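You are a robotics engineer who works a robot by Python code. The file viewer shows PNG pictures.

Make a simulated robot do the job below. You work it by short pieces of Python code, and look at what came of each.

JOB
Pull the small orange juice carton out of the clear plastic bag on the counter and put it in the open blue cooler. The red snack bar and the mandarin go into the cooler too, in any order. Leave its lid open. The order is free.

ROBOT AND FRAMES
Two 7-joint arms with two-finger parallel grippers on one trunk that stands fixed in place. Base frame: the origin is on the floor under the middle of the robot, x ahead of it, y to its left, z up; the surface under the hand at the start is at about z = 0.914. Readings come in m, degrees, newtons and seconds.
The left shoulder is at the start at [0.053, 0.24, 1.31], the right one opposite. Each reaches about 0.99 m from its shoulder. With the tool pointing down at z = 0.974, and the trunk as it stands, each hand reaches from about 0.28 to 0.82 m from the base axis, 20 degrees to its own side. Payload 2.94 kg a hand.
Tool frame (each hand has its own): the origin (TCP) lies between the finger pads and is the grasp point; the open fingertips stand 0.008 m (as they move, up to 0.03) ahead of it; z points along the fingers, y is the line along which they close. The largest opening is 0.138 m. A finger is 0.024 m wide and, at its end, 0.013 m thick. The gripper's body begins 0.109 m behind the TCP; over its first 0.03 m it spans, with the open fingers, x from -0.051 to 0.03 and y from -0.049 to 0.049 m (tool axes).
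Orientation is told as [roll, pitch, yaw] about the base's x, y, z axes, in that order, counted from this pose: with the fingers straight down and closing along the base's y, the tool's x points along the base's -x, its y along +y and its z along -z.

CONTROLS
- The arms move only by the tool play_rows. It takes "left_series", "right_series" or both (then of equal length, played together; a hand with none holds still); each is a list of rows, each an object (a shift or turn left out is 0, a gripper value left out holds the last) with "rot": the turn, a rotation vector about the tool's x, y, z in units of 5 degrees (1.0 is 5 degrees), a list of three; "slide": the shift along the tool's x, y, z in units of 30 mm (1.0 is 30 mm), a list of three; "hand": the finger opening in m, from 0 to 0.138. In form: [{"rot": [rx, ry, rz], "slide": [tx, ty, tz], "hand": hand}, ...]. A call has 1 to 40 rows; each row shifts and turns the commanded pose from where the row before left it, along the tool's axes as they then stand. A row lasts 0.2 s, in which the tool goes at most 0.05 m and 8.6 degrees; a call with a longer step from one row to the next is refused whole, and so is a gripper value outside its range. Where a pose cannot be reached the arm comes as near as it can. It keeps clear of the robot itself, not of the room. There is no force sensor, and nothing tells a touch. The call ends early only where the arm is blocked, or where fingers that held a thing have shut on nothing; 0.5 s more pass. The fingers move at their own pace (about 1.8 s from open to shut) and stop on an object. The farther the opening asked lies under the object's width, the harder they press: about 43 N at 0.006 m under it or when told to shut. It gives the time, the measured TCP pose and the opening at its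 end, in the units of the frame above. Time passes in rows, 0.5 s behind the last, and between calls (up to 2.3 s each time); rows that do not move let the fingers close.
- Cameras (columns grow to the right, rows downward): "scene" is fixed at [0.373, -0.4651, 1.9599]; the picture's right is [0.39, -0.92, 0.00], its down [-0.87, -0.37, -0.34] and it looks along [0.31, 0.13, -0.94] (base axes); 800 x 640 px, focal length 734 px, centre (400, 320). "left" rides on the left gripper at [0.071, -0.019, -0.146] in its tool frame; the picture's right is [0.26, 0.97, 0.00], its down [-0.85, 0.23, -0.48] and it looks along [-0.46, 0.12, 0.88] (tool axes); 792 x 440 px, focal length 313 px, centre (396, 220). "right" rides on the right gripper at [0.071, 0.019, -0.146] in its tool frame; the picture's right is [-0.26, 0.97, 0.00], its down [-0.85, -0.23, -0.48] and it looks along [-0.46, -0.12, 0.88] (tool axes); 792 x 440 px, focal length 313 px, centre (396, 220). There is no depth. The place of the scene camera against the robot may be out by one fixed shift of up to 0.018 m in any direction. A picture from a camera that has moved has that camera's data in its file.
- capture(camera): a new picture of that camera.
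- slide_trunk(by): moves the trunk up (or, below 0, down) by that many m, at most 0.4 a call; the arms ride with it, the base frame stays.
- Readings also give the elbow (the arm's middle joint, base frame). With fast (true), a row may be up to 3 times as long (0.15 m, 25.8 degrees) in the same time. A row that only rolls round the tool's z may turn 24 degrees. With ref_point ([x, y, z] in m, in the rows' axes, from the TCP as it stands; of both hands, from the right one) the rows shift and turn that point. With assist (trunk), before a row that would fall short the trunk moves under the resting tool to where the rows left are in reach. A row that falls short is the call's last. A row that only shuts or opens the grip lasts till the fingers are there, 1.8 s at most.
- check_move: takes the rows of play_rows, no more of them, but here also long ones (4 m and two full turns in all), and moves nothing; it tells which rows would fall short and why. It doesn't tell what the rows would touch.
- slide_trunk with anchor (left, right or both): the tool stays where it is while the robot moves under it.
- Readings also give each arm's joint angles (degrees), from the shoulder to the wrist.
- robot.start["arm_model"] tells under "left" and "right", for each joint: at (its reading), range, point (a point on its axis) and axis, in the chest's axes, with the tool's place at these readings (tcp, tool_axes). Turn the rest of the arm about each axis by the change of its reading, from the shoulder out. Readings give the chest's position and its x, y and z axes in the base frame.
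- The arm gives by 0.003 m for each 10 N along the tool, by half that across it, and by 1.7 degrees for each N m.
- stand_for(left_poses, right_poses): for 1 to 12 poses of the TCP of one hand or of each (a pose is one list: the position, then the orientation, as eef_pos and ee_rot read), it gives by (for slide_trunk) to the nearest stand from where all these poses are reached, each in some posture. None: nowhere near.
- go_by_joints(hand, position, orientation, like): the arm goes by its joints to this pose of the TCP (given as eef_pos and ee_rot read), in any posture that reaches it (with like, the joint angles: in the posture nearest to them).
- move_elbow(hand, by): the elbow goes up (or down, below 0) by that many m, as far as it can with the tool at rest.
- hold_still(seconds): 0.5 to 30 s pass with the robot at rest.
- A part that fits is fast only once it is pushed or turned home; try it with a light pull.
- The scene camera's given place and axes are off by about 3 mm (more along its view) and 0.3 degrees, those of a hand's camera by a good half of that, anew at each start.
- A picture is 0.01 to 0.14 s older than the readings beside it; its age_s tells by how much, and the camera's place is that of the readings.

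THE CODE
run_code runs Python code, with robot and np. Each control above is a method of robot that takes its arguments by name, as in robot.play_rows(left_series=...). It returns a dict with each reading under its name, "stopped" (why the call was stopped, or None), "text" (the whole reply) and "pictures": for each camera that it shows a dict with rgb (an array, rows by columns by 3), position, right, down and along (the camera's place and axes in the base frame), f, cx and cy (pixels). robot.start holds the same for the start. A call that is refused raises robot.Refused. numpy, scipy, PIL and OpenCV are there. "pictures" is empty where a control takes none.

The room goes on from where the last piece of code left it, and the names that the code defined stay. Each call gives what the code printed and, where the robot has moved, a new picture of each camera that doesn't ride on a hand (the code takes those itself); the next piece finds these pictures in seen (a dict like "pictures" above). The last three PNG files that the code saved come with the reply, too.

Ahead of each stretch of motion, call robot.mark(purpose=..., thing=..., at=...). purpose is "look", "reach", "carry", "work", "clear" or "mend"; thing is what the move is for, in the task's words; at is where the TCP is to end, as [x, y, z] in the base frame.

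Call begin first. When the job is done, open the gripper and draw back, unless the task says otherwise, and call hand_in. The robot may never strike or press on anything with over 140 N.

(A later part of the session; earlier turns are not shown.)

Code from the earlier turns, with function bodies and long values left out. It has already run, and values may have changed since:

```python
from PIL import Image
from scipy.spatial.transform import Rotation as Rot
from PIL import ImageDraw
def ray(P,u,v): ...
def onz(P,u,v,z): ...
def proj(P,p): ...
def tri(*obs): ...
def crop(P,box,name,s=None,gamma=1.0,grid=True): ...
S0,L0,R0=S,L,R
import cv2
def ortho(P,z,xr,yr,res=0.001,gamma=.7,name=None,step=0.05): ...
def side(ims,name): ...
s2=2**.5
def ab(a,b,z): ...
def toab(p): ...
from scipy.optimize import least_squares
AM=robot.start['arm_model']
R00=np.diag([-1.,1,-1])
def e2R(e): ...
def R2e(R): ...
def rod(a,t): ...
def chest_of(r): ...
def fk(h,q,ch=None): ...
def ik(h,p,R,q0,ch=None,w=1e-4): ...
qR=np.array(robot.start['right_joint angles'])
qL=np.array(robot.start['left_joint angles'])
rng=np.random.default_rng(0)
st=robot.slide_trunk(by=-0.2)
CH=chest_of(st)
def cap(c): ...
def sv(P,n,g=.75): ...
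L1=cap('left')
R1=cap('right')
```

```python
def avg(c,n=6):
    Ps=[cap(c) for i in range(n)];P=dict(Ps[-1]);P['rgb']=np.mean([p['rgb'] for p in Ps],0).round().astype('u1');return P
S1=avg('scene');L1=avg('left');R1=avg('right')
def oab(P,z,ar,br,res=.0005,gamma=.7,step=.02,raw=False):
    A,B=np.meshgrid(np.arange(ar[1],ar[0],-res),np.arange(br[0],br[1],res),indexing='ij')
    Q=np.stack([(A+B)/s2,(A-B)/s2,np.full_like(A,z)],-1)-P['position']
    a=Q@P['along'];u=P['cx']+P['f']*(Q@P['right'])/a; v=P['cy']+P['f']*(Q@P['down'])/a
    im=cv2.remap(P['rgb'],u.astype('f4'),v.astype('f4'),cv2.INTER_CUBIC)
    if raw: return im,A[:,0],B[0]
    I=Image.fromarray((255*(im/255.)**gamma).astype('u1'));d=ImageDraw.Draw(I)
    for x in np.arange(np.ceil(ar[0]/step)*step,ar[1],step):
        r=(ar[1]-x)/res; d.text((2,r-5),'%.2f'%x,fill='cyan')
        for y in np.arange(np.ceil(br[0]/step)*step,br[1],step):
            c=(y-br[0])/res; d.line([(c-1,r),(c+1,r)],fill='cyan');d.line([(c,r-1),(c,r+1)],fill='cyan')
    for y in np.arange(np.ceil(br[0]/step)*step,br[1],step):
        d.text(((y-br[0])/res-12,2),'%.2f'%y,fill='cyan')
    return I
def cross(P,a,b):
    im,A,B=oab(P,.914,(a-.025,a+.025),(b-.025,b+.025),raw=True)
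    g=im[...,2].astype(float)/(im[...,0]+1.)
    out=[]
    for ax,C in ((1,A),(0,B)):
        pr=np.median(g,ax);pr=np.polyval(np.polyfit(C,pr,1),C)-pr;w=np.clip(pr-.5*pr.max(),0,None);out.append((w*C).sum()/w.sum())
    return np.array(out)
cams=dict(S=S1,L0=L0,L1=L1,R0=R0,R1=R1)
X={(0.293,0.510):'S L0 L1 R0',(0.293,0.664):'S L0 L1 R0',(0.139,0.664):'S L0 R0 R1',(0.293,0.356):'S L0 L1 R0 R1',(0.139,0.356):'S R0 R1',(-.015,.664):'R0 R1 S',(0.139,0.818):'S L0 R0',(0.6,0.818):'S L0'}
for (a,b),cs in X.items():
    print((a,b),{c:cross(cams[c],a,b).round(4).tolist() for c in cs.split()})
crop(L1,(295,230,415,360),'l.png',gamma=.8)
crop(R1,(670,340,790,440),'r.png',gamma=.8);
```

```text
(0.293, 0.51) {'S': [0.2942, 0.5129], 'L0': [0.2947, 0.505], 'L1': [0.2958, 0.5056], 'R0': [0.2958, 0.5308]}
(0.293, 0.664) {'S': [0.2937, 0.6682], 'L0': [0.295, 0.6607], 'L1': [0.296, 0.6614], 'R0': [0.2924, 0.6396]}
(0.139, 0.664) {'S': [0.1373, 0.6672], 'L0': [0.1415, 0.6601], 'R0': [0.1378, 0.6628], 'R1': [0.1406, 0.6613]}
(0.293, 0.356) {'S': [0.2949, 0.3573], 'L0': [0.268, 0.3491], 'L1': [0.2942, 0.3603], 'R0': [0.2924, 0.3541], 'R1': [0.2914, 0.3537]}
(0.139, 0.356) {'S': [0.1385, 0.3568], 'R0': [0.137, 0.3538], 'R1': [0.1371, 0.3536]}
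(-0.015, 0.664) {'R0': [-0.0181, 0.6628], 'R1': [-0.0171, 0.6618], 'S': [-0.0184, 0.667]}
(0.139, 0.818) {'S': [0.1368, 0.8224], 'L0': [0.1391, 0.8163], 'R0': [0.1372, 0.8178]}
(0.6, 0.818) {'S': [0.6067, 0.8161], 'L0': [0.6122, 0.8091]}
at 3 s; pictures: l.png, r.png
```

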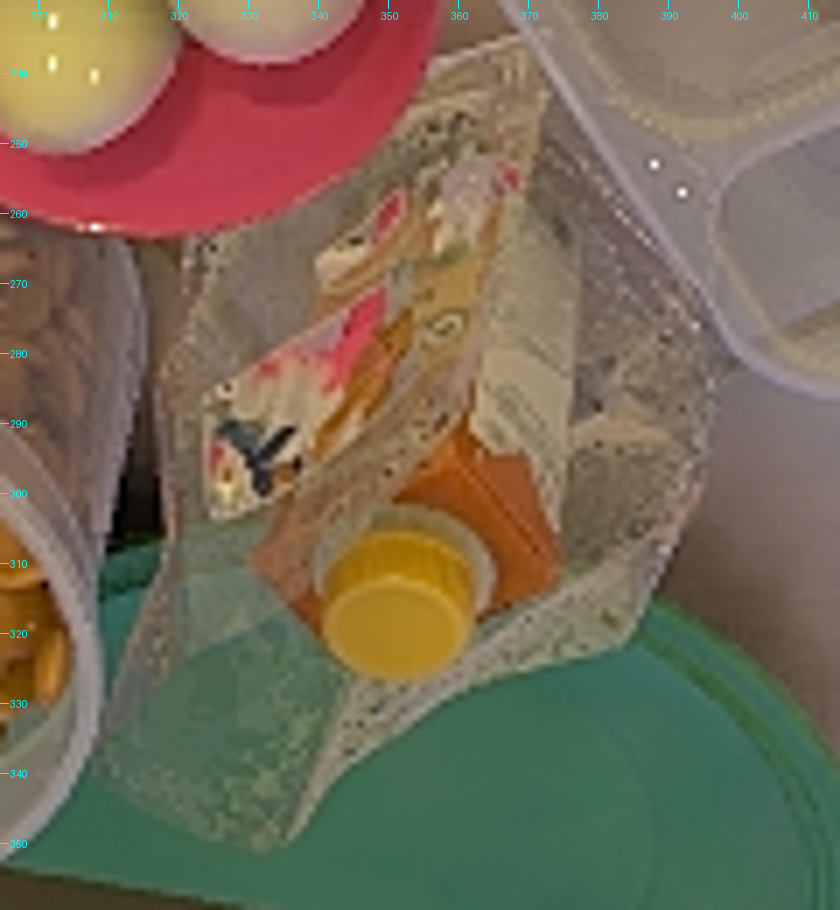

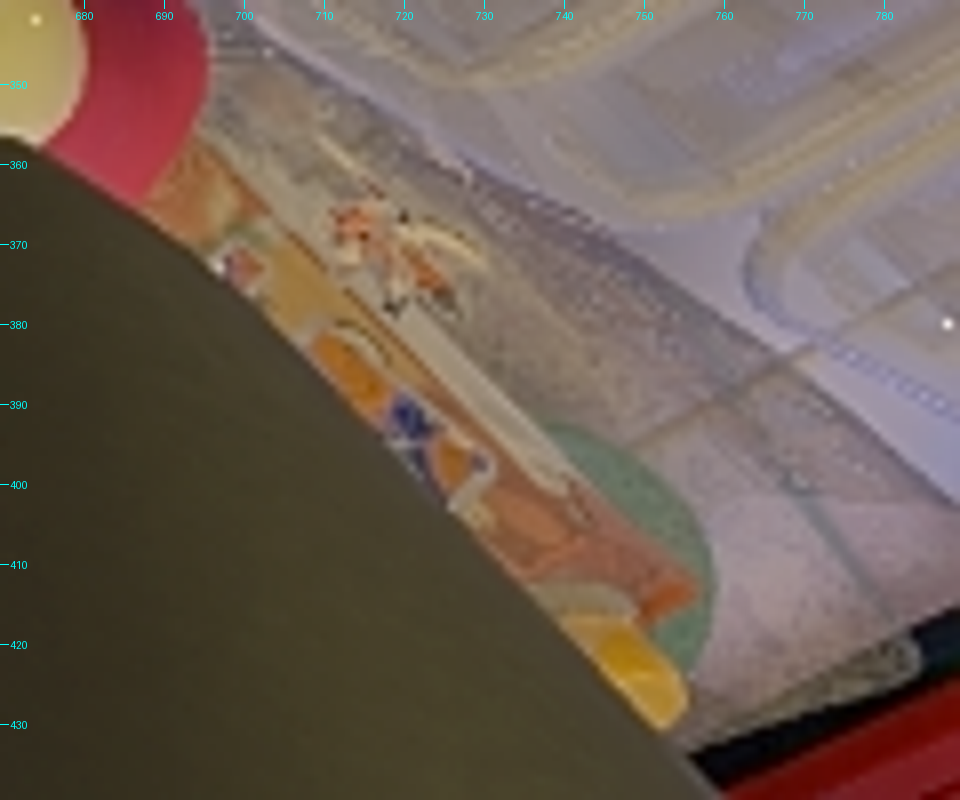

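```python
dS=ab(.001,-.0055,-.005)
def fixS(P): P=dict(P);P['position']=np.array([0.373,-0.4651,1.9599])+dS;return P
S1=fixS(S1)
def T(n,*o):
    p,e=tri(*o);print(n,toab(p).round(4),[x.tolist() for x in e]);return p
T('cap top',(S1,252.3,168.3),(L0,365,232.8),(L1,350.8,318.5),(R1,750.5,424.5))
T('top near-left',(S1,243.3,187),(L0,369.3,215.5),(L1,358.5,292.3))
T('top far-left',(S1,236.3,169.5),(L0,380,229),(L1,373.5,312),(R1,756,413))
T('top near-right',(S1,270.5,177),(L0,350.5,229),(L1,329.7,309.3))
T('bag far right',(S1,275,139),(L0,353,258),(L1,334,350.5))
T('bag far left',(S1,222.5,166),(L0,387.5,233.5),(L1,384,321))
T('bag foot',(S1,246,232),(L0,379,183.5),(L1,369,234.5))
T('mand',(S1,322,354),(L0,283,84),(R0,519,234),(L1,227,100),(R1,567.5,305))
T('mand stem',(S1,320,348),(L0,279.5,85),(L1,221,105.5))
side([oab(P,1.005,(.46,.64),(.51,.71),res=.0004) for P in (S1,L0,L1)],'a.png')
side([oab(P,.925,(.06,.24),(.42,.54),res=.0003) for P in (S1,R0)]+[oab(P,.937,(.18,.36),(.54,.66),res=.0003) for P in (S1,L1)],'b.png')
side([oab(S1,z,(-.02,.36),(.8,1.14),res=.0005) for z in (1.088,.93)],'c.png')
```

```text
cap top [0.54  0.597 1.031] [[-2.6, 0.1], [0.7, 0.3], [0.7, -2.1], [-3.6, 2.8]]
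top near-left [0.521 0.578 1.017] [[-0.2, 1.3], [0.6, 1.1], [-0.9, -0.1]]
top far-left [0.554 0.578 1.017] [[-0.6, 0.2], [-0.2, 1.6], [-1.1, -2.1], [0.9, -0.1]]
top near-right [0.523 0.621 1.02 ] [[-0.4, -0.9], [-0.2, -0.1], [-0.3, -0.9]]
bag far right [0.572 0.645 1.036] [[-1.1, -0.8], [-0.4, 0.6], [-0.7, -1.8]]
bag far left [0.555 0.561 1.04 ] [[-1.1, -1.4], [-0.2, -0.0], [-1.0, -1.6]]
bag foot [0.505 0.557 0.922] [[-0.2, 0.0], [-1.3, 0.1], [1.5, -0.2]]
mand [0.269 0.599 0.936] [[-0.1, 0.1], [0.0, 0.4], [0.3, -0.2], [-0.4, -0.4], [-0.4, -0.0]]
mand stem [0.271 0.599 0.955] [[-0.3, 0.8], [0.7, 1.7], [-1.5, -1.6]]
at 3 s; pictures: a.png, b.png, c.png
```

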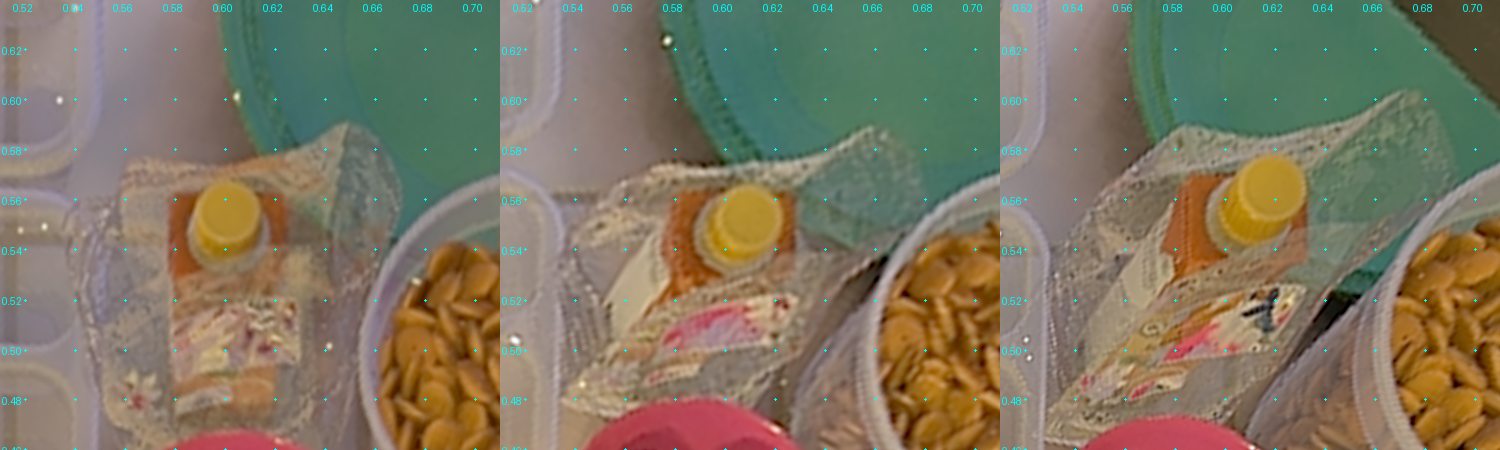

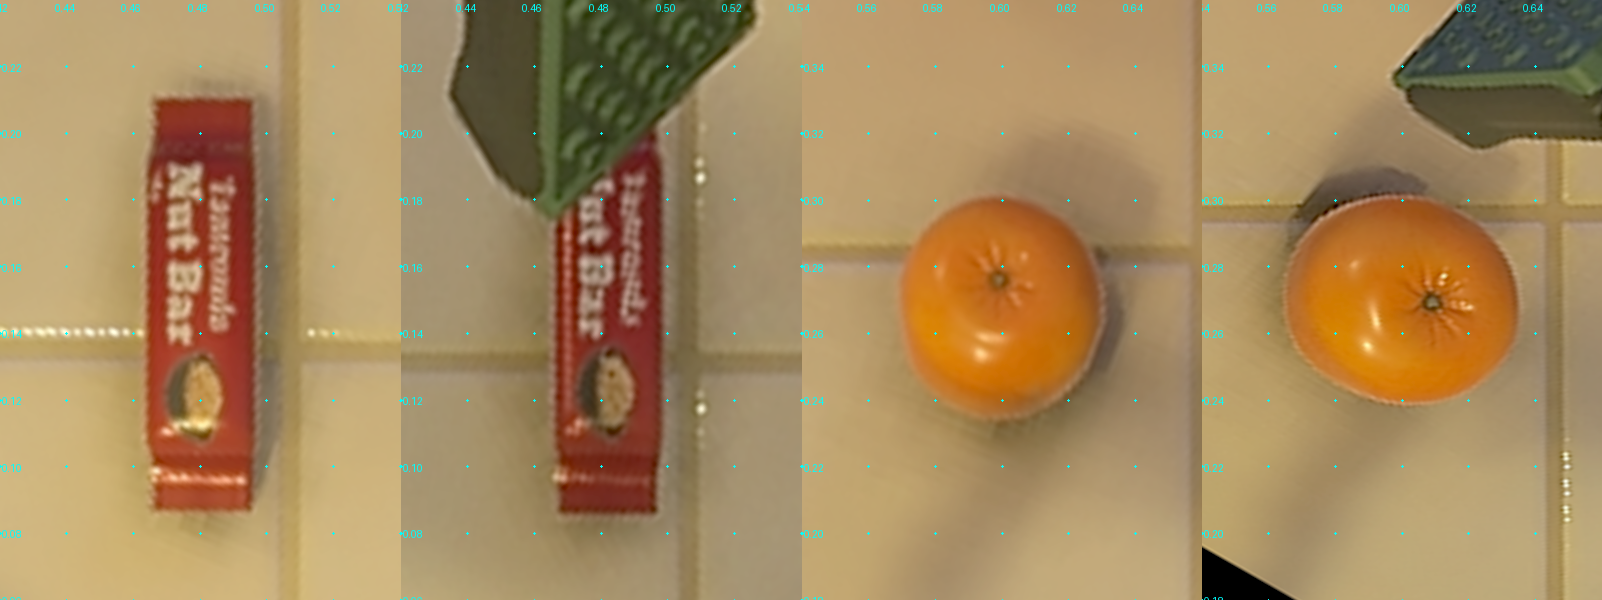

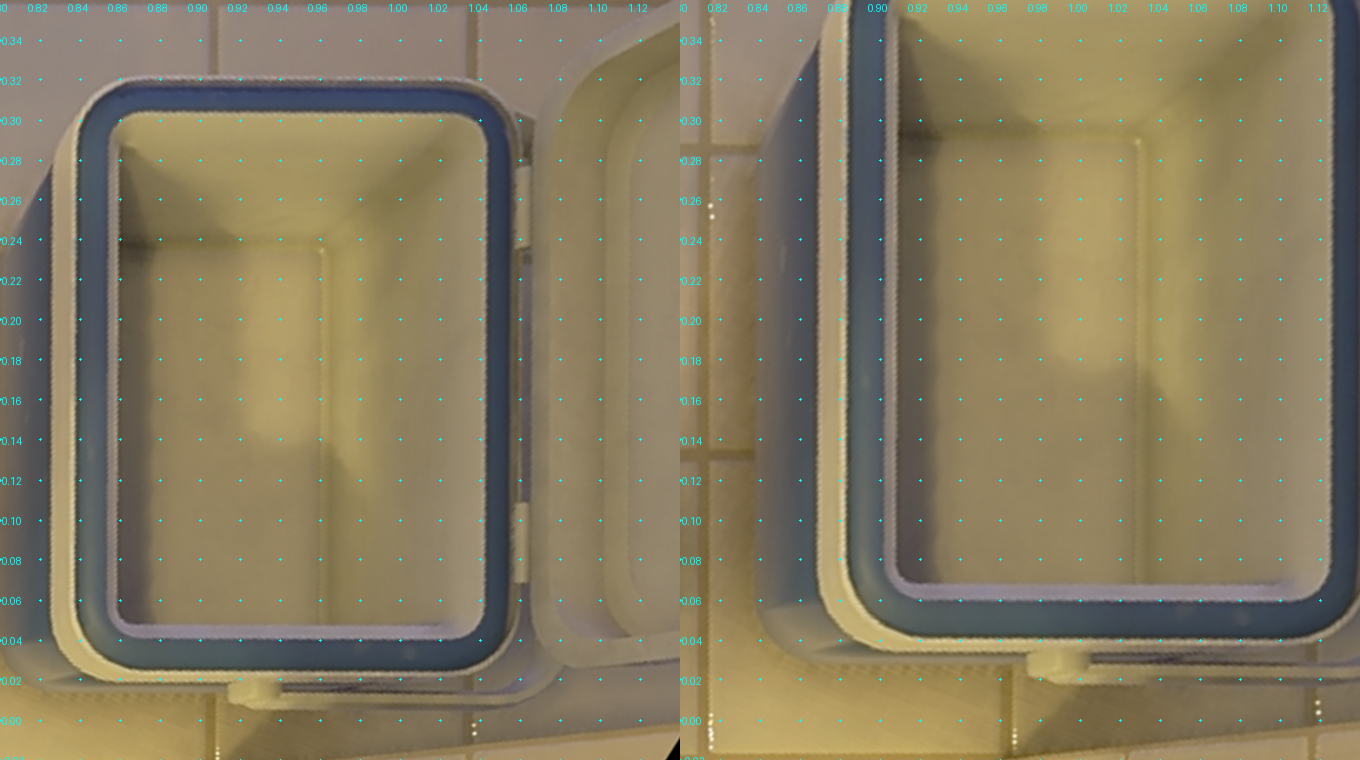

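```python
from scipy.spatial.transform import Slerp
from scipy.ndimage import gaussian_filter1d
def ori(head,lean,side_=0):
    "tool x (camera side) points to azimuth head; the fingers lean forward that way by lean"
    return (Rot.from_euler('z',head,degrees=True)*Rot.from_euler('x',side_,degrees=True)*Rot.from_euler('y',-lean,degrees=True)).as_matrix()@np.diag([1.,-1,-1])
def pose(h): return np.array(st[h+'_eef_pos']),e2R(st[h+'_ee_rot'])
def plan(h,wps,v=.04,w=7.5,blend=.7,n=None,start=None):
    "wps: (pos,R[,v]); gives the poses of the rows"
    p0,R0_=start or pose(h);P=[p0];Rs=[R0_];t=[0]
    for wp in wps:
        vv=wp[2] if len(wp)>2 else v
        t.append(t[-1]+max(np.linalg.norm(wp[0]-P[-1])/vv,np.degrees(Rot.from_matrix(Rs[-1].T@wp[1]).magnitude())/w,.05));P.append(np.array(wp[0]));Rs.append(wp[1])
    dt=.02;pad=2.5*blend;tt=np.arange(-pad,t[-1]+pad+dt,dt);tc=np.clip(tt,0,t[-1])
    PP=np.stack([np.interp(tc,t,np.array(P)[:,i]) for i in range(3)],1)
    Q=Slerp(t,Rot.from_matrix(Rs))(tc).as_quat()
    for i in range(1,len(Q)):
        if Q[i]@Q[i-1]<0:Q[i]*=-1
    PP=gaussian_filter1d(PP,blend/dt,axis=0,mode='nearest',truncate=2.5);Q=gaussian_filter1d(Q,blend/dt,axis=0,mode='nearest',truncate=2.5)
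    T0,T1=-1.5*blend,t[-1]+1.5*blend
    n=n or int(np.ceil(T1-T0));idx=[int(round((x+pad)/dt)) for x in np.linspace(T0,T1,n+1)[1:]];idx[-1]=-1
    return [(PP[i],Rot.from_quat(Q[i]).as_matrix()) for i in idx]
def rows(h,poses,hand=None,start=None):
    p,R=start or pose(h);out=[]
    for i,(p2,R2) in enumerate(poses):
        r={'slide':(R.T@(p2-p)/.03).tolist(),'rot':(np.degrees(Rot.from_matrix(R.T@R2).as_rotvec())/5).tolist()}
        if isinstance(hand,dict):
            if i in hand:r['hand']=hand[i]
        elif hand is not None:r['hand']=hand
        out.append(r);p,R=p2,R2
    return out
def sim(h,poses,every=3,q=None):
    q=np.array(st[h+'_joint angles']) if q is None else q
    for i,(p,R) in enumerate(poses):
        q,e=ik(h,p,R,q,w=2e-3)
        if i%every==0 or i==len(poses)-1:
            pts=fk(h,q)[2];print(i,'tcp',toab(p),'q',q.round(0),'err %.4f'%e,'elb',toab(pts[3]),'reach %.3f'%np.linalg.norm(pts[5]-pts[1]))
    return q
def play(**k):
    global st,CH
    st=robot.play_rows(**k);CH=chest_of(st)
    print('stopped',st['stopped'],'t',st['time'],'chest',st['chest position'])
    for h in ('left','right'):
        if h+'_series' in k: print(h,'ab',toab(st[h+'_eef_pos']).round(4).tolist(),st[h+'_ee_rot'],'open',st[h+'_opening'],'q',st[h+'_joint angles'],'elb',toab(st[h+'_elbow']))
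    if st['stopped']: print(st['text'])
Rb=ori(45,12);pb=ab(.16,.4815,.932)
pre=pb-Rb[:,2]*.075
PR=plan('right',[(pre,Rb)])
q=sim('right',PR)
print(robot.check_move(right_series=rows('right',PR+[(pb,Rb)]))['text'])
Rl=ori(-45,50);pl=ab(.56,.43,1.10)
for Rl in (ori(-45,50),ori(135,-50)):
    print(R2e(Rl))
    PL=plan('left',[(pl,Rl)]);sim('left',PL)
    print(robot.check_move(left_series=rows('left',PL))['text'])
```

```text
0 tcp [-0.067  0.506  1.128] q [  74.  127.  -36.  116.  -50.  107. -156.] err 0.0000 elb [-0.383  0.422  1.264] reach 0.396
3 tcp [-0.036  0.502  1.111] q [  67.  124.  -31.  117.  -50.  103. -133.] err 0.0000 elb [-0.368  0.441  1.266] reach 0.391
6 tcp [-0.002  0.498  1.091] q [  59.  119.  -24.  118.  -50.   99. -106.] err 0.0000 elb [-0.351  0.469  1.257] reach 0.385
9 tcp [0.032 0.495 1.071] q [ 58. 108. -19. 119. -55. 100. -75.] err 0.0000 elb [-0.323  0.521  1.213] reach 0.377
12 tcp [0.066 0.491 1.051] q [ 64. 100. -24. 120. -60.  99. -47.] err 0.0000 elb [-0.293  0.552  1.184] reach 0.366
15 tcp [0.1   0.487 1.031] q [ 69.  94. -29. 122. -65.  97. -21.] err 0.0000 elb [-0.264  0.573  1.168] reach 0.356
18 tcp [0.134 0.483 1.012] q [ 73.  88. -34. 123. -71.  95.   5.] err 0.0000 elb [-0.232  0.59   1.156] reach 0.348
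20 tcp [0.144 0.482 1.005] q [ 74.  87. -36. 123. -73.  95.  13.] err 0.0000 elb [-0.221  0.595  1.153] reach 0.347
every row is in reach
[ -0.  50. 135.]
0 tcp [0.385 0.447 1.162] q [ 120.   32.  -55.   78.  110. -114.   82.] err 0.0000 elb [0.489 0.138 1.264] reach 0.642
3 tcp [0.411 0.444 1.153] q [ 116.   38.  -54.   81.  112. -108.   97.] err 0.0000 elb [0.523 0.109 1.248] reach 0.633
6 tcp [0.439 0.442 1.143] q [111.  45. -53.  86. 114. -99. 114.] err 0.0000 elb [0.558 0.067 1.228] reach 0.614
9 tcp [0.467 0.439 1.133] q [105.  53. -52.  93. 113. -88. 131.] err 0.0000 elb [0.585 0.02  1.208] reach 0.589
12 tcp [0.495 0.436 1.123] q [100.  60. -52. 101. 110. -76. 150.] err 0.0000 elb [ 0.603 -0.028  1.19 ] reach 0.559
15 tcp [0.523 0.434 1.113] q [100.  68. -59. 109. 105. -61. 172.] err 0.0000 elb [ 0.607 -0.079  1.198] reach 0.526
18 tcp [0.551 0.431 1.103] q [ 154.   63. -134.  112.  138.  -18.  172.] err 0.0000 elb [ 0.49  -0.09   1.393] reach 0.498
20 tcp [0.56 0.43 1.1 ] q [ 158.   59. -141.  112.  147.  -12.  172.] err 0.0000 elb [ 0.464 -0.077  1.413] reach 0.490
every row is in reach
[ -0. -50. -45.]
0 tcp [0.388 0.446 1.161] q [ 119.   33.  -55.   80.  109. -114.   80.] err 0.0000 elb [0.493 0.135 1.263] reach 0.637
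3 tcp [0.442 0.441 1.142] q [ 111.   44.  -52.   98.   98. -103.   68.] err 0.0000 elb [0.553 0.076 1.228] reach 0.574
6 tcp [0.501 0.436 1.121] q [ 98.  56. -48. 112.  86. -87.  50.] err 0.0000 elb [ 0.601 -0.004  1.172] reach 0.514
9 tcp [0.555 0.43  1.102] q [ 83.  64. -42. 117.  80. -68.  30.] err 0.0000 elb [ 0.62  -0.08   1.117] reach 0.489
10 tcp [0.56 0.43 1.1 ] q [ 82.  65. -41. 117.  80. -66.  28.] err 0.0000 elb [ 0.62  -0.086  1.113] reach 0.489
every row is in reach
at 3 s; pictures: scene
```

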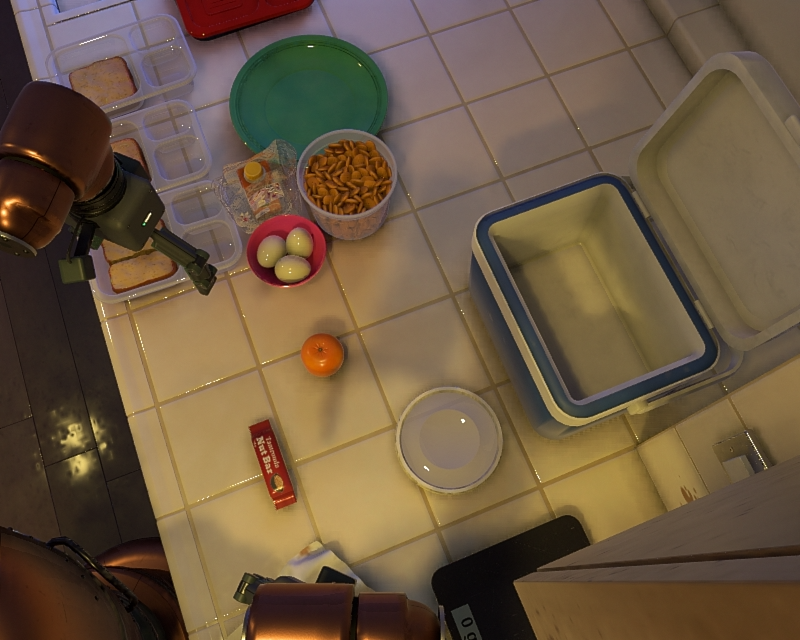

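```python
tipb=ab(.158,.4815,.919)
pre=tipb-Rb[:,2]*.125
PR=plan('right',[(ab(.07,.49,1.11),ori(85,9)),(pre,Rb)],w=8)
Rl=ori(135,-50);pl=ab(.58,.42,1.10)
PL=plan('left',[(pl,Rl)],v=.03,w=6);PL+= [PL[-1]]*(len(PR)-len(PL))
rr,rl=rows('right',PR,{6:.062}),rows('left',PL)
print(robot.check_move(right_series=rr,left_series=rl)['text'])
robot.mark(purpose='reach',thing='red snack bar',at=pre.tolist())
play(right_series=rr,left_series=rl)
L2=avg('left');R2=avg('right');sv(L2,'l.png');sv(R2,'r.png')
```

```text
every row is in reach
stopped None t 7.8 chest [0.0593, -0.0013, 1.0817]
left ab [0.5829, 0.4198, 1.0992] [-0.4, -49.7, -44.6] open 0.138 q [87.1, 71.1, -49.9, 115.2, 85.9, -58.8, 24.6] elb [ 0.615 -0.111  1.145]
right ab [0.1313, 0.4816, 1.0396] [-0.2, 11.6, -135.1] open 0.0615 q [7.1, 135.4, 14.3, 119.3, -42.6, 65.2, -13.0] elb [-0.264  0.451  1.349]
at 8 s; pictures: scene, l.png, r.png
```

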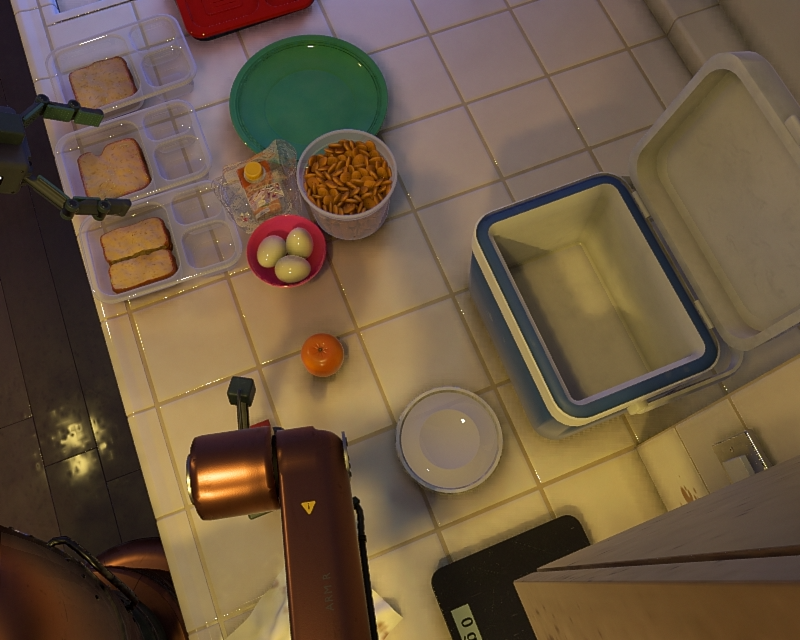

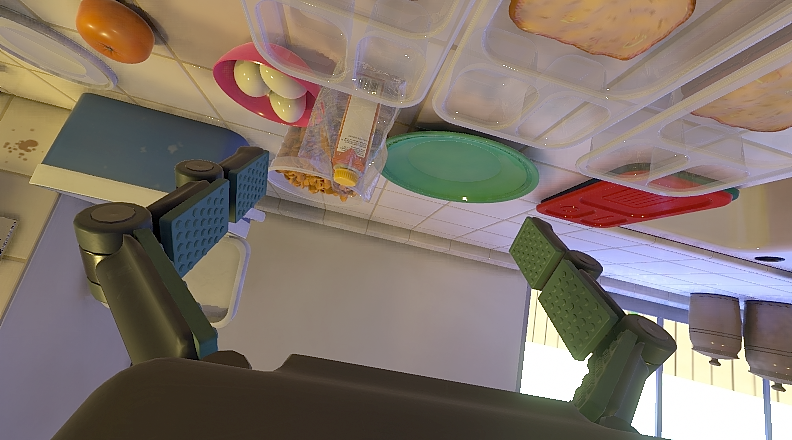

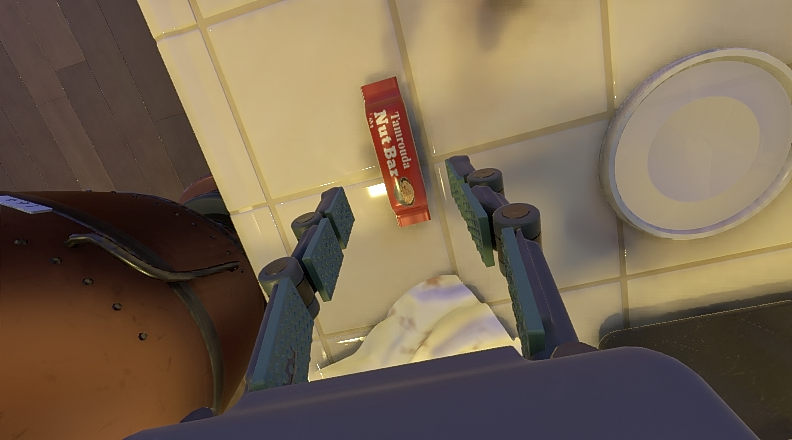

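```python
for z in (1.3,1.37,1.45,1.55):
    p=onz(S1,514,582,z);p2=onz(S1,537,569,z);p3=onz(S1,799,455,z);print(z,toab(p),toab(p2),toab(p3),proj(L2,p),proj(L2,ab(toab(p)[0],.965,z)))
def intool(P,h,u,v,y):
    p,R=pose(h);o,d=ray(P,u,v);o=R.T@(o-p);d=R.T@d;return o+d*(y-o[1])/d[1]
print(intool(R2,'right',342,187,-.031),intool(R2,'right',354,219,-.031),intool(R2,'right',445,160,.031),intool(R2,'right',451,193,.031))
side([oab(P,.922,(.06,.24),(.42,.54),res=.0003) for P in (S1,R2)],'b.png')
crop(L2,(260,50,420,215),'l.png',gamma=.8)
crop(fixS(avg('scene')),(480,420,800,640),'s.png',gamma=.7);
```

```text
1.3 [-0.099  0.676  1.3  ] [-0.097  0.699  1.3  ] [-0.097  0.956  1.3  ] [-426.935  302.294] [-45.002 291.515]
1.37 [-0.095  0.667  1.37 ] [-0.093  0.687  1.37 ] [-0.094  0.917  1.37 ] [-515.152  389.876] [-63.243 332.21 ]
1.45 [-0.091  0.656  1.45 ] [-0.089  0.673  1.45 ] [-0.09   0.872  1.45 ] [-638.65   512.485] [-85.352 381.537]
1.55 [-0.086  0.642  1.55 ] [-0.084  0.656  1.55 ] [-0.085  0.815  1.55 ] [-842.045  714.415] [-115.083  447.868]
[ 0.008 -0.031  0.035] [-0.015 -0.031  0.035] [ 0.021  0.031 -0.003] [0.002 0.031 0.002]
at 8 s; pictures: b.png, l.png, s.png
```

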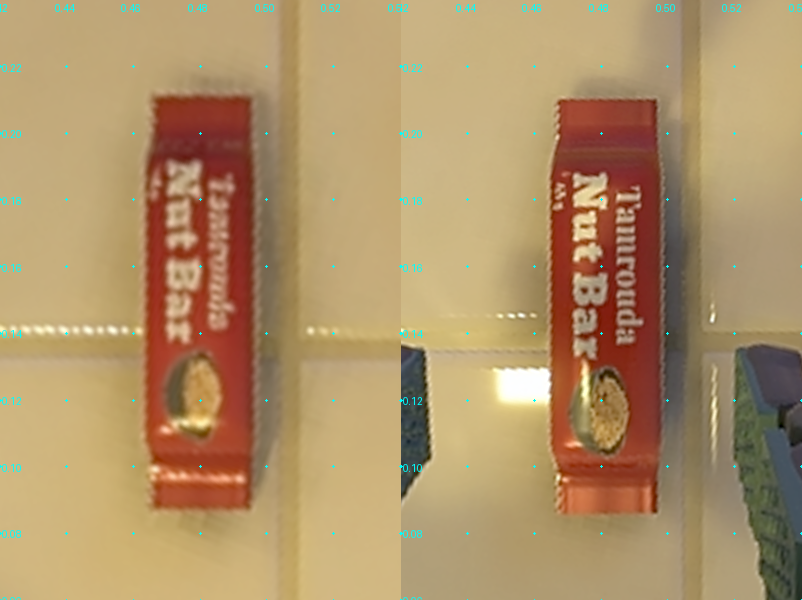

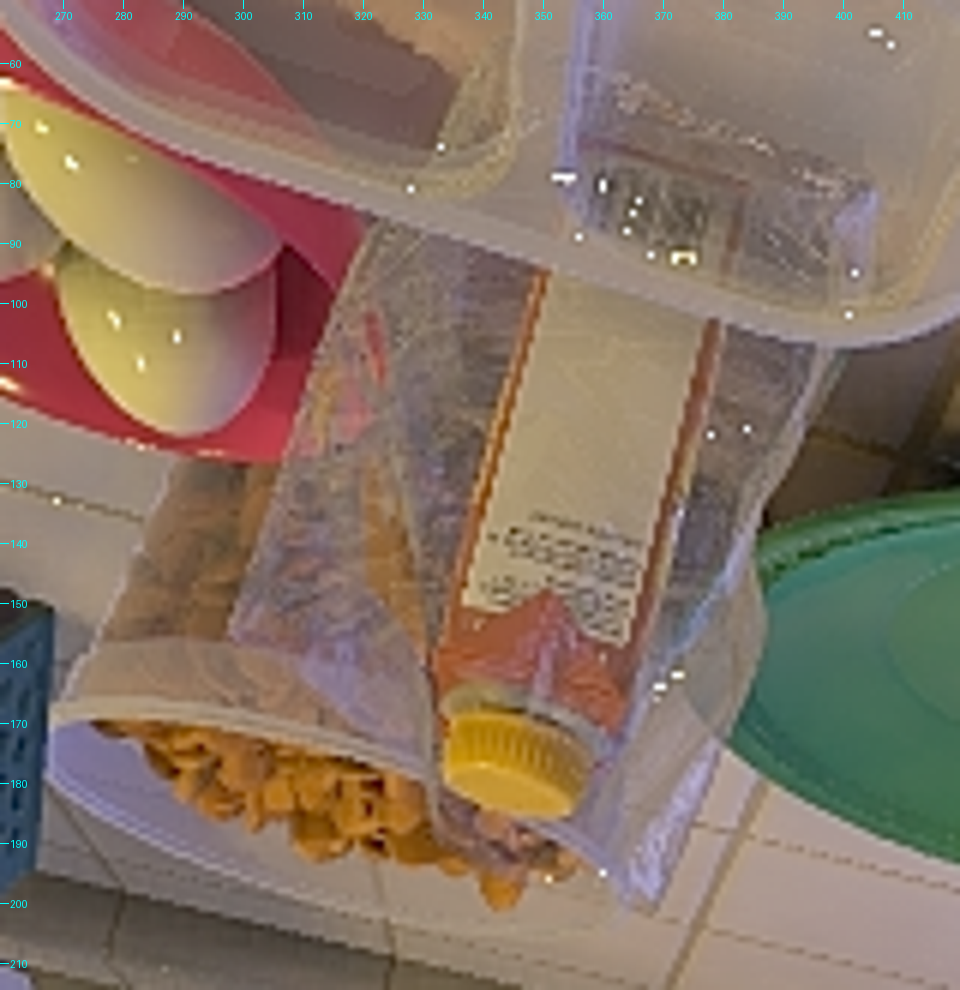

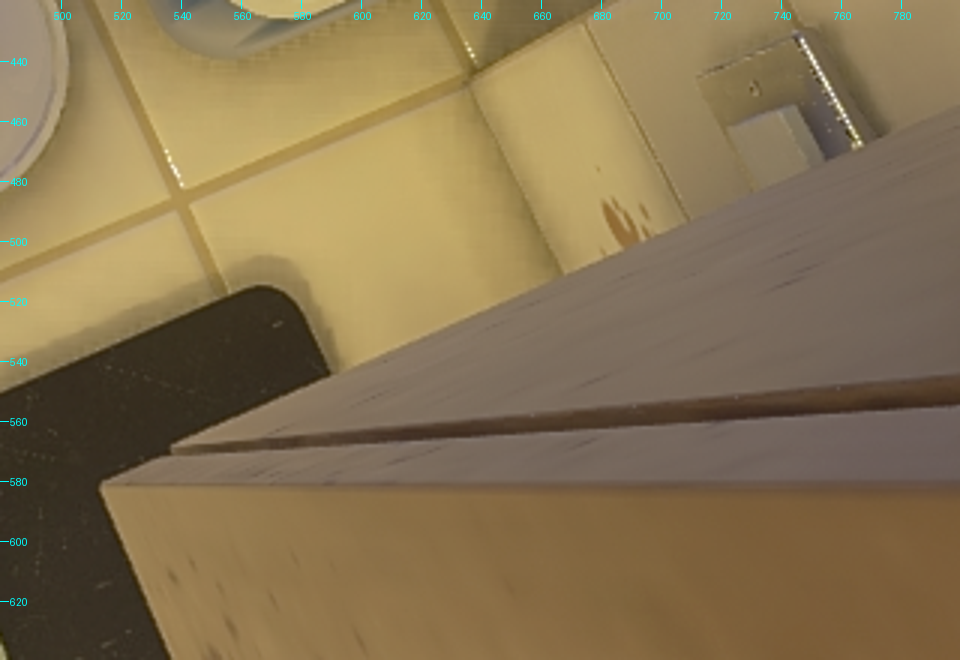

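```python
S2=fixS(avg('scene'))
q=np.array(st['right_joint angles']);p,R,pts,axs=fk('right',q)
print(np.array([toab(x) for x in pts]));print(np.array([toab(x) for x in axs]))
I=oab(S2,1.31,(-.2,.24),(.36,.72),res=.0005);d=ImageDraw.Draw(I)
f=lambda p:((toab(p)[1]-.36)/.0005,(.24-toab(p)[0])/.0005)
d.line([f(pts[3]),f(pts[4]),f(pts[4]+axs[4]*.235),f(pts[5]),f(p)],fill='yellow');I.save('s.png')
def swivel(h,p,R,q0,zs):
    rg=np.array(AM[h]['range']);out=[]
    for z in zs:
        def f(q):
            P,RR,pts,_=fk(h,q);return np.r_[P-p,.3*Rot.from_matrix(RR@R.T).as_rotvec(),.05*(pts[3][2]-z),1e-4*np.radians(q-q0)]
        s=least_squares(f,np.clip(q0,rg[:,0]+1,rg[:,1]-1),bounds=(rg[:,0],rg[:,1]),x_scale=50,max_nfev=100);out.append((s.x,np.linalg.norm(s.fun[:6])))
    return out
for q2,e in swivel('right',p,R,q,[1.15,1.2,1.25,1.3,1.35,1.4,1.45]):print(q2.round(0),round(e,4),toab(fk('right',q2)[2][3]))
```

```text
[[-0.069  0.18   1.079]
 [-0.119  0.234  1.078]
 [-0.17   0.294  1.158]
 [-0.263  0.452  1.348]
 [-0.158  0.498  1.344]
 [ 0.08   0.482  1.292]
 [ 0.091  0.482  1.238]]
[[-0.641  0.709  0.292]
 [-0.732 -0.68   0.045]
 [-0.456  0.538  0.709]
 [ 0.31  -0.651  0.693]
 [ 0.951  0.204 -0.233]
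 [ 0.221 -0.974  0.049]
 [ 0.201 -0.003 -0.979]]
[-66. 123. 100. 115. -64.  86.   4.] 0.0 [-0.257  0.542  1.233]
[-66. 123. 100. 115. -64.  86.   4.] 0.0 [-0.257  0.542  1.233]
[-50. 122.  82. 115. -61.  83.   2.] 0.0 [-0.262  0.532  1.25 ]
[-10. 126.  38. 117. -52.  74.  -4.] 0.0 [-0.268  0.497  1.3  ]
[  8. 136.  14. 119. -42.  65. -13.] 0.0 [-0.263  0.45   1.35 ]
[ 14. 147.  -0. 122. -31.  57. -25.] 0.0 [-0.244  0.397  1.393]
[ 14. 147.  -0. 122. -31.  57. -25.] 0.0 [-0.244  0.397  1.393]
at 8 s; pictures: s.png
```

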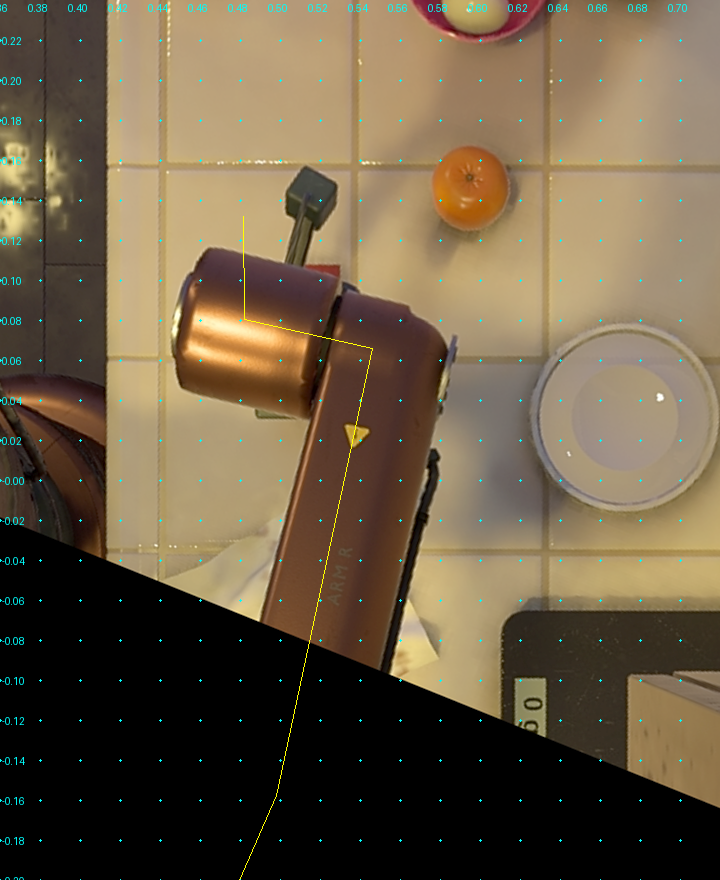

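```python
def boxd(P,lo,hi): return np.linalg.norm(np.maximum(0,np.maximum(np.array(lo)-P,P-np.array(hi))),axis=-1)
OBS=dict(cab=((-2,.66,1.365),(-.092,2,3)),wall=((-2,.965,0),(-.02,2,3)),toast=((-.5,.63,0),(-.3,.95,1.11)),cool=((.02,.835,0),(.325,1.06,1.09)))
def clear(q):
    _,_,pts,axs=fk('right',q);e=pts[4]+axs[4]*.235;out={}
    for k,(lo,hi) in OBS.items():
        out[k]=round(float(min(boxd(np.linspace(toab(A),toab(B),15),lo,hi).min()-r for A,B,r in ((pts[2],pts[3],.055),(pts[3],pts[4],.055),(pts[4],e,.047)))),3)
    return out
def swang(pts):
    u=pts[5]-pts[1];u/=np.linalg.norm(u);o=np.cross(u,[0,0,1.]);o/=np.linalg.norm(o);up=np.cross(o,u);e=pts[3]-pts[1];return np.degrees(np.arctan2(e@up,e@o))
def iksw(p,R,q0,sw):
    rg=np.array(AM['right']['range'])
    def f(q):
        P,RR,pts,_=fk('right',q);return np.r_[P-p,.3*Rot.from_matrix(RR@R.T).as_rotvec(),.005*np.radians(swang(pts)-sw),1e-4*np.radians(q-q0)]
    s=least_squares(f,np.clip(q0,rg[:,0]+1,rg[:,1]-1),bounds=(rg[:,0],rg[:,1]),x_scale=50,max_nfev=60);return s.x,np.linalg.norm(s.fun[:6])
print('swivel now',swang(pts))
def tcp(tip,R,d=.028): return tip-R[:,2]*d
def tab(keys,sws=(0,30,60,90)):
    qs={s:np.array([70,70,-50,80,-70,90,20.]) for s in sws}
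    for p,R in [k[:2] for k in keys]:
        print('tcp',toab(p))
        for s in sws:
            qs[s],e=iksw(p,R,qs[s],s);pts=fk('right',qs[s])[2];print('   ',s,qs[s].round(0),'e %.4f'%e,'elb',toab(pts[3]),clear(qs[s]))
K=[(ab(.2,.58,1.04),ori(20,14)),(ab(.22,.72,1.12),ori(-10,18)),(ab(.2,.85,1.135),ori(-35,22)),(ab(.17,.945,1.125),ori(-45,24)),(ab(.14,.96,1.03),ori(-45,16)),(ab(.125,.965,.935),ori(-45,12))]
tab([(tcp(p,R),R) for p,R in K])
```

```text
swivel now 35.709444359425916
tcp [0.194 0.577 1.067]
    0 [102.  86. -65. 104. -74.  93.  24.] e 0.0000 elb [-0.194  0.587  1.22 ] {'cab': 0.058, 'wall': 0.293, 'toast': 0.103, 'cool': 0.243}
    30 [ 156.   84. -136.  105.  -58.   71.   14.] e 0.0002 elb [-0.209  0.519  1.337] {'cab': 0.04, 'wall': 0.325, 'toast': 0.213, 'cool': 0.272}
    60 [ 164.   80. -147.  106.  -53.   66.   11.] e 0.0001 elb [-0.204  0.5    1.361] {'cab': 0.052, 'wall': 0.329, 'toast': 0.241, 'cool': 0.272}
    90 [ 164.   80. -147.  106.  -53.   66.   11.] e 0.0001 elb [-0.204  0.5    1.362] {'cab': 0.052, 'wall': 0.329, 'toast': 0.241, 'cool': 0.272}
tcp [0.215 0.713 1.147]
    0 [116.  79. -76.  77. -82.  98.  34.] e 0.0000 elb [-0.144  0.583  1.257] {'cab': 0.011, 'wall': 0.249, 'toast': 0.164, 'cool': 0.249}
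    30 [ 153.   74. -137.   79.  -56.   77.   26.] e 0.0000 elb [-0.151  0.516  1.361] {'cab': 0.02, 'wall': 0.258, 'toast': 0.253, 'cool': 0.29}
    60 [ 158.   71. -147.   79.  -50.   73.   24.] e 0.0000 elb [-0.145  0.498  1.381] {'cab': 0.034, 'wall': 0.258, 'toast': 0.274, 'cool': 0.289}
    90 [ 158.   71. -147.   79.  -50.   73.   24.] e 0.0001 elb [-0.145  0.498  1.381] {'cab': 0.034, 'wall': 0.258, 'toast': 0.274, 'cool': 0.289}
tcp [0.198 0.84  1.161]
    0 [116.  71. -77.  53. -95.  99.  39.] e 0.0000 elb [-0.093  0.585  1.259] {'cab': 0.023, 'wall': 0.186, 'toast': 0.202, 'cool': 0.229}
    30 [ 140.   68. -130.   54.  -62.   82.   36.] e 0.0000 elb [-0.093  0.54   1.336] {'cab': 0.011, 'wall': 0.188, 'toast': 0.257, 'cool': 0.278}
    60 [ 146.   64. -147.   55.  -50.   76.   33.] e 0.0000 elb [-0.083  0.521  1.36 ] {'cab': 0.027, 'wall': 0.188, 'toast': 0.282, 'cool': 0.279}
    90 [ 146.   64. -147.   55.  -50.   76.   33.] e 0.0001 elb [-0.082  0.521  1.36 ] {'cab': 0.027, 'wall': 0.188, 'toast': 0.282, 'cool': 0.279}
tcp [0.17  0.934 1.151]
    0 [ 114.   63.  -74.   27. -105.   95.   31.] e 0.0000 elb [-0.036  0.584  1.251] {'cab': 0.055, 'wall': 0.123, 'toast': 0.241, 'cool': 0.203}
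    30 [ 128.   61. -131.   28.  -58.   83.   30.] e 0.0000 elb [-0.033  0.562  1.293] {'cab': 0.037, 'wall': 0.123, 'toast': 0.265, 'cool': 0.243}
    60 [ 132.   59. -147.   30.  -45.   80.   28.] e 0.0000 elb [-0.029  0.554  1.305] {'cab': 0.041, 'wall': 0.124, 'toast': 0.276, 'cool': 0.249}
    90 [ 132.   59. -147.   30.  -45.   80.   28.] e 0.0001 elb [-0.029  0.554  1.305] {'cab': 0.041, 'wall': 0.124, 'toast': 0.276, 'cool': 0.249}
tcp [0.14  0.952 1.057]
    0 [ 105.   63.  -72.   21. -100.   94.   25.] e 0.0000 elb [-0.039  0.6    1.207] {'cab': 0.09, 'wall': 0.069, 'toast': 0.221, 'cool': 0.137}
    30 [ 118.   62. -134.   24.  -48.   83.   24.] e 0.0000 elb [-0.036  0.587  1.244] {'cab': 0.06, 'wall': 0.069, 'toast': 0.239, 'cool': 0.162}
    60 [ 121.   60. -147.   26.  -37.   80.   22.] e 0.0001 elb [-0.034  0.582  1.253] {'cab': 0.057, 'wall': 0.069, 'toast': 0.246, 'cool': 0.166}
    90 [ 121.   60. -147.   26.  -37.   80.   22.] e 0.0003 elb [-0.034  0.582  1.254] {'cab': 0.057, 'wall': 0.069, 'toast': 0.245, 'cool': 0.166}
tcp [0.125 0.959 0.962]
    0 [ 95.  63. -69.  23. -97.  90.  25.] e 0.0000 elb [-0.053  0.613  1.158] {'cab': 0.142, 'wall': 0.045, 'toast': 0.195, 'cool': 0.061}
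    30 [ 109.   63. -128.   26.  -48.   78.   23.] e 0.0000 elb [-0.048  0.604  1.199] {'cab': 0.103, 'wall': 0.044, 'toast': 0.211, 'cool': 0.082}
    60 [ 113.   61. -147.   29.  -32.   75.   21.] e 0.0001 elb [-0.042  0.598  1.215] {'cab': 0.095, 'wall': 0.045, 'toast': 0.223, 'cool': 0.082}
    90 [ 113.   61. -147.   29.  -32.   75.   21.] e 0.0002 elb [-0.042  0.598  1.215] {'cab': 0.095, 'wall': 0.045, 'toast': 0.223, 'cool': 0.082}
at 8 s; pictures: none, as the robot has not moved
```

```python
# finger tip advance from the picture: tip corners at x=+-0.012
p,R=pose('right')
I=crop(R2,(290,140,530,280),'r.png',s=5);d=ImageDraw.Draw(I)
for zz,c in ((.02,'red'),(.025,'yellow'),(.03,'cyan')):
    for y in (-.031,.031):
        d.line([tuple((proj(R2,p+R@[x,y,zz])-[290,140]+.5)*5) for x in (-.012,.012)],fill=c)
I.save('r.png')
tipb=ab(.156,.4815,.919)
K=[(tipb,Rb),(ab(.16,.485,.98),Rb),(ab(.27,.58,1.04),ori(20,14)),(ab(.29,.72,1.12),ori(-10,18)),(ab(.26,.85,1.135),ori(-35,24)),(ab(.21,.945,1.125),ori(-45,28)),(ab(.15,.96,1.03),ori(-45,18)),(ab(.125,.965,.935),ori(-45,13))]
print(robot.check_move(right_series=rows('right',[(tcp(p,R),R) for p,R in K]))['text'])
```

```text
right hand would fall short: row 4, 5, 6, 7, 8 (row 4: joint 2 at its end (1 is at the shoulder); short by 0.056 m and 11.0 degrees; another posture of the arm reaches the last pose; with assist the robot looks for a place from which the rows are in reach)
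at 8 s; pictures: scene, r.png
```

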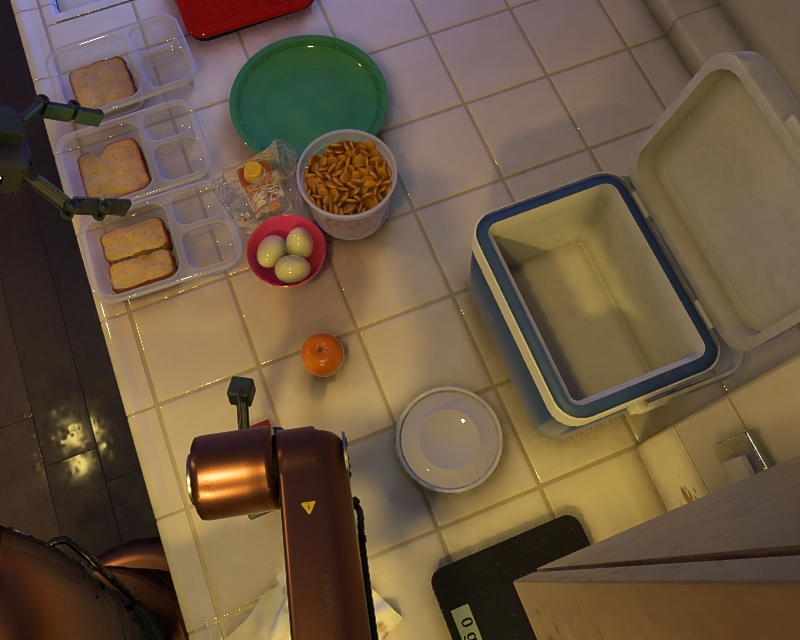

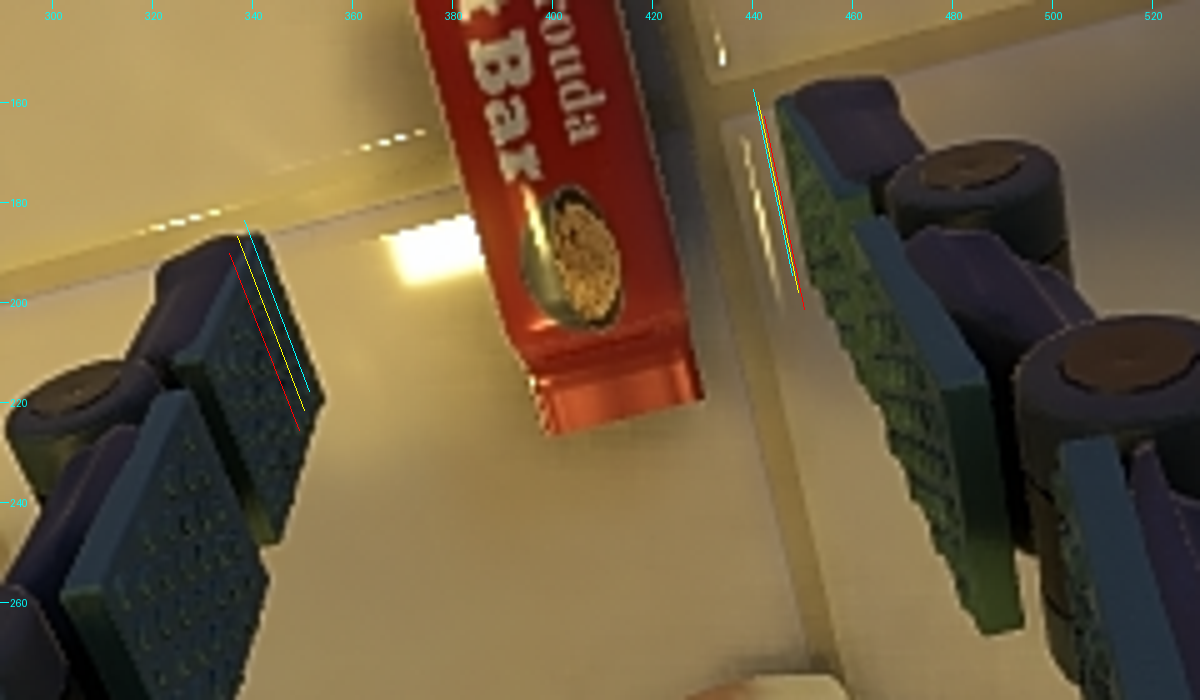

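```python
def jsim(qa,qb):
    for t in np.linspace(0,1,9):
        q=qa+(qb-qa)*t;p,R,pts,_=fk('right',q);print('%.2f'%t,'tip',toab(p+.028*R[:,2]),'lean %.0f'%np.degrees(np.arccos(-R[2,2])),'elb',toab(pts[3]),clear(q))
qn=np.array(st['right_joint angles'])
for lift in (ab(.17,.48,1.02),):
    qa,e=ik('right',tcp(lift,Rb),Rb,qn,w=2e-3);print(qa,e)
    for tp,R in ((ab(.29,.72,1.12),ori(-10,18)),(ab(.27,.58,1.06),ori(20,14))):
        qb,e=iksw(tcp(tp,R),R,np.array([70,70,-50,80,-70,90,20.]),-15);print(qb,e)
        jsim(qa,qb)
```

```text
[  1.387 140.942  18.626 116.045 -38.396  62.24  -14.414] 5.459936166179643e-06
[102.759  63.834 -49.008  67.125 -99.914 109.503  34.195] 4.712074260780671e-08
0.00 tip [0.17 0.48 1.02] lean 12 elb [-0.23   0.445  1.368] {'cab': 0.111, 'wall': 0.39, 'toast': 0.262, 'cool': 0.31}
0.12 tip [0.144 0.56  1.074] lean 20 elb [-0.289  0.455  1.331] {'cab': 0.06, 'wall': 0.33, 'toast': 0.223, 'cool': 0.302}
0.25 tip [0.115 0.626 1.102] lean 26 elb [-0.324  0.476  1.28 ] {'cab': 0.002, 'wall': 0.28, 'toast': 0.17, 'cool': 0.289}
0.38 tip [0.098 0.678 1.107] lean 29 elb [-0.331  0.507  1.228] {'cab': -0.024, 'wall': 0.234, 'toast': 0.112, 'cool': 0.266}
0.50 tip [0.104 0.717 1.096] lean 30 elb [-0.31   0.543  1.184] {'cab': -0.008, 'wall': 0.192, 'toast': 0.057, 'cool': 0.235}
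0.62 tip [0.135 0.74  1.082] lean 28 elb [-0.264  0.577  1.157] {'cab': 0.022, 'wall': 0.16, 'toast': 0.024, 'cool': 0.202}
0.75 tip [0.183 0.748 1.076] lean 24 elb [-0.2    0.603  1.152] {'cab': 0.057, 'wall': 0.159, 'toast': 0.057, 'cool': 0.176}
0.88 tip [0.239 0.74  1.088] lean 20 elb [-0.126  0.613  1.17 ] {'cab': 0.086, 'wall': 0.205, 'toast': 0.129, 'cool': 0.168}
1.00 tip [0.29 0.72 1.12] lean 18 elb [-0.052  0.601  1.209] {'cab': 0.094, 'wall': 0.258, 'toast': 0.21, 'cool': 0.199}
[ 92.183  67.914 -42.725  93.066 -85.981 107.484  27.662] 2.7154270301165214e-08
0.00 tip [0.17 0.48 1.02] lean 12 elb [-0.23   0.445  1.368] {'cab': 0.111, 'wall': 0.39, 'toast': 0.262, 'cool': 0.31}
0.12 tip [0.142 0.53  1.055] lean 17 elb [-0.285  0.455  1.333] {'cab': 0.074, 'wall': 0.344, 'toast': 0.225, 'cool': 0.301}
0.25 tip [0.118 0.569 1.071] lean 21 elb [-0.32   0.475  1.286] {'cab': 0.037, 'wall': 0.307, 'toast': 0.174, 'cool': 0.284}
0.38 tip [0.108 0.596 1.071] lean 24 elb [-0.331  0.502  1.236] {'cab': 0.017, 'wall': 0.276, 'toast': 0.12, 'cool': 0.262}
0.50 tip [0.116 0.614 1.062] lean 25 elb [-0.318  0.534  1.191] {'cab': 0.026, 'wall': 0.25, 'toast': 0.067, 'cool': 0.235}
0.62 tip [0.142 0.62  1.05 ] lean 24 elb [-0.282  0.567  1.157] {'cab': 0.051, 'wall': 0.236, 'toast': 0.025, 'cool': 0.212}
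0.75 tip [0.18  0.616 1.044] lean 22 elb [-0.228  0.595  1.141] {'cab': 0.08, 'wall': 0.245, 'toast': 0.031, 'cool': 0.194}
0.88 tip [0.225 0.602 1.046] lean 17 elb [-0.161  0.613  1.145] {'cab': 0.106, 'wall': 0.26, 'toast': 0.09, 'cool': 0.18}
1.00 tip [0.27 0.58 1.06] lean 14 elb [-0.089  0.614  1.167] {'cab': 0.116, 'wall': 0.275, 'toast': 0.164, 'cool': 0.186}
at 8 s; pictures: none, as the robot has not moved
```

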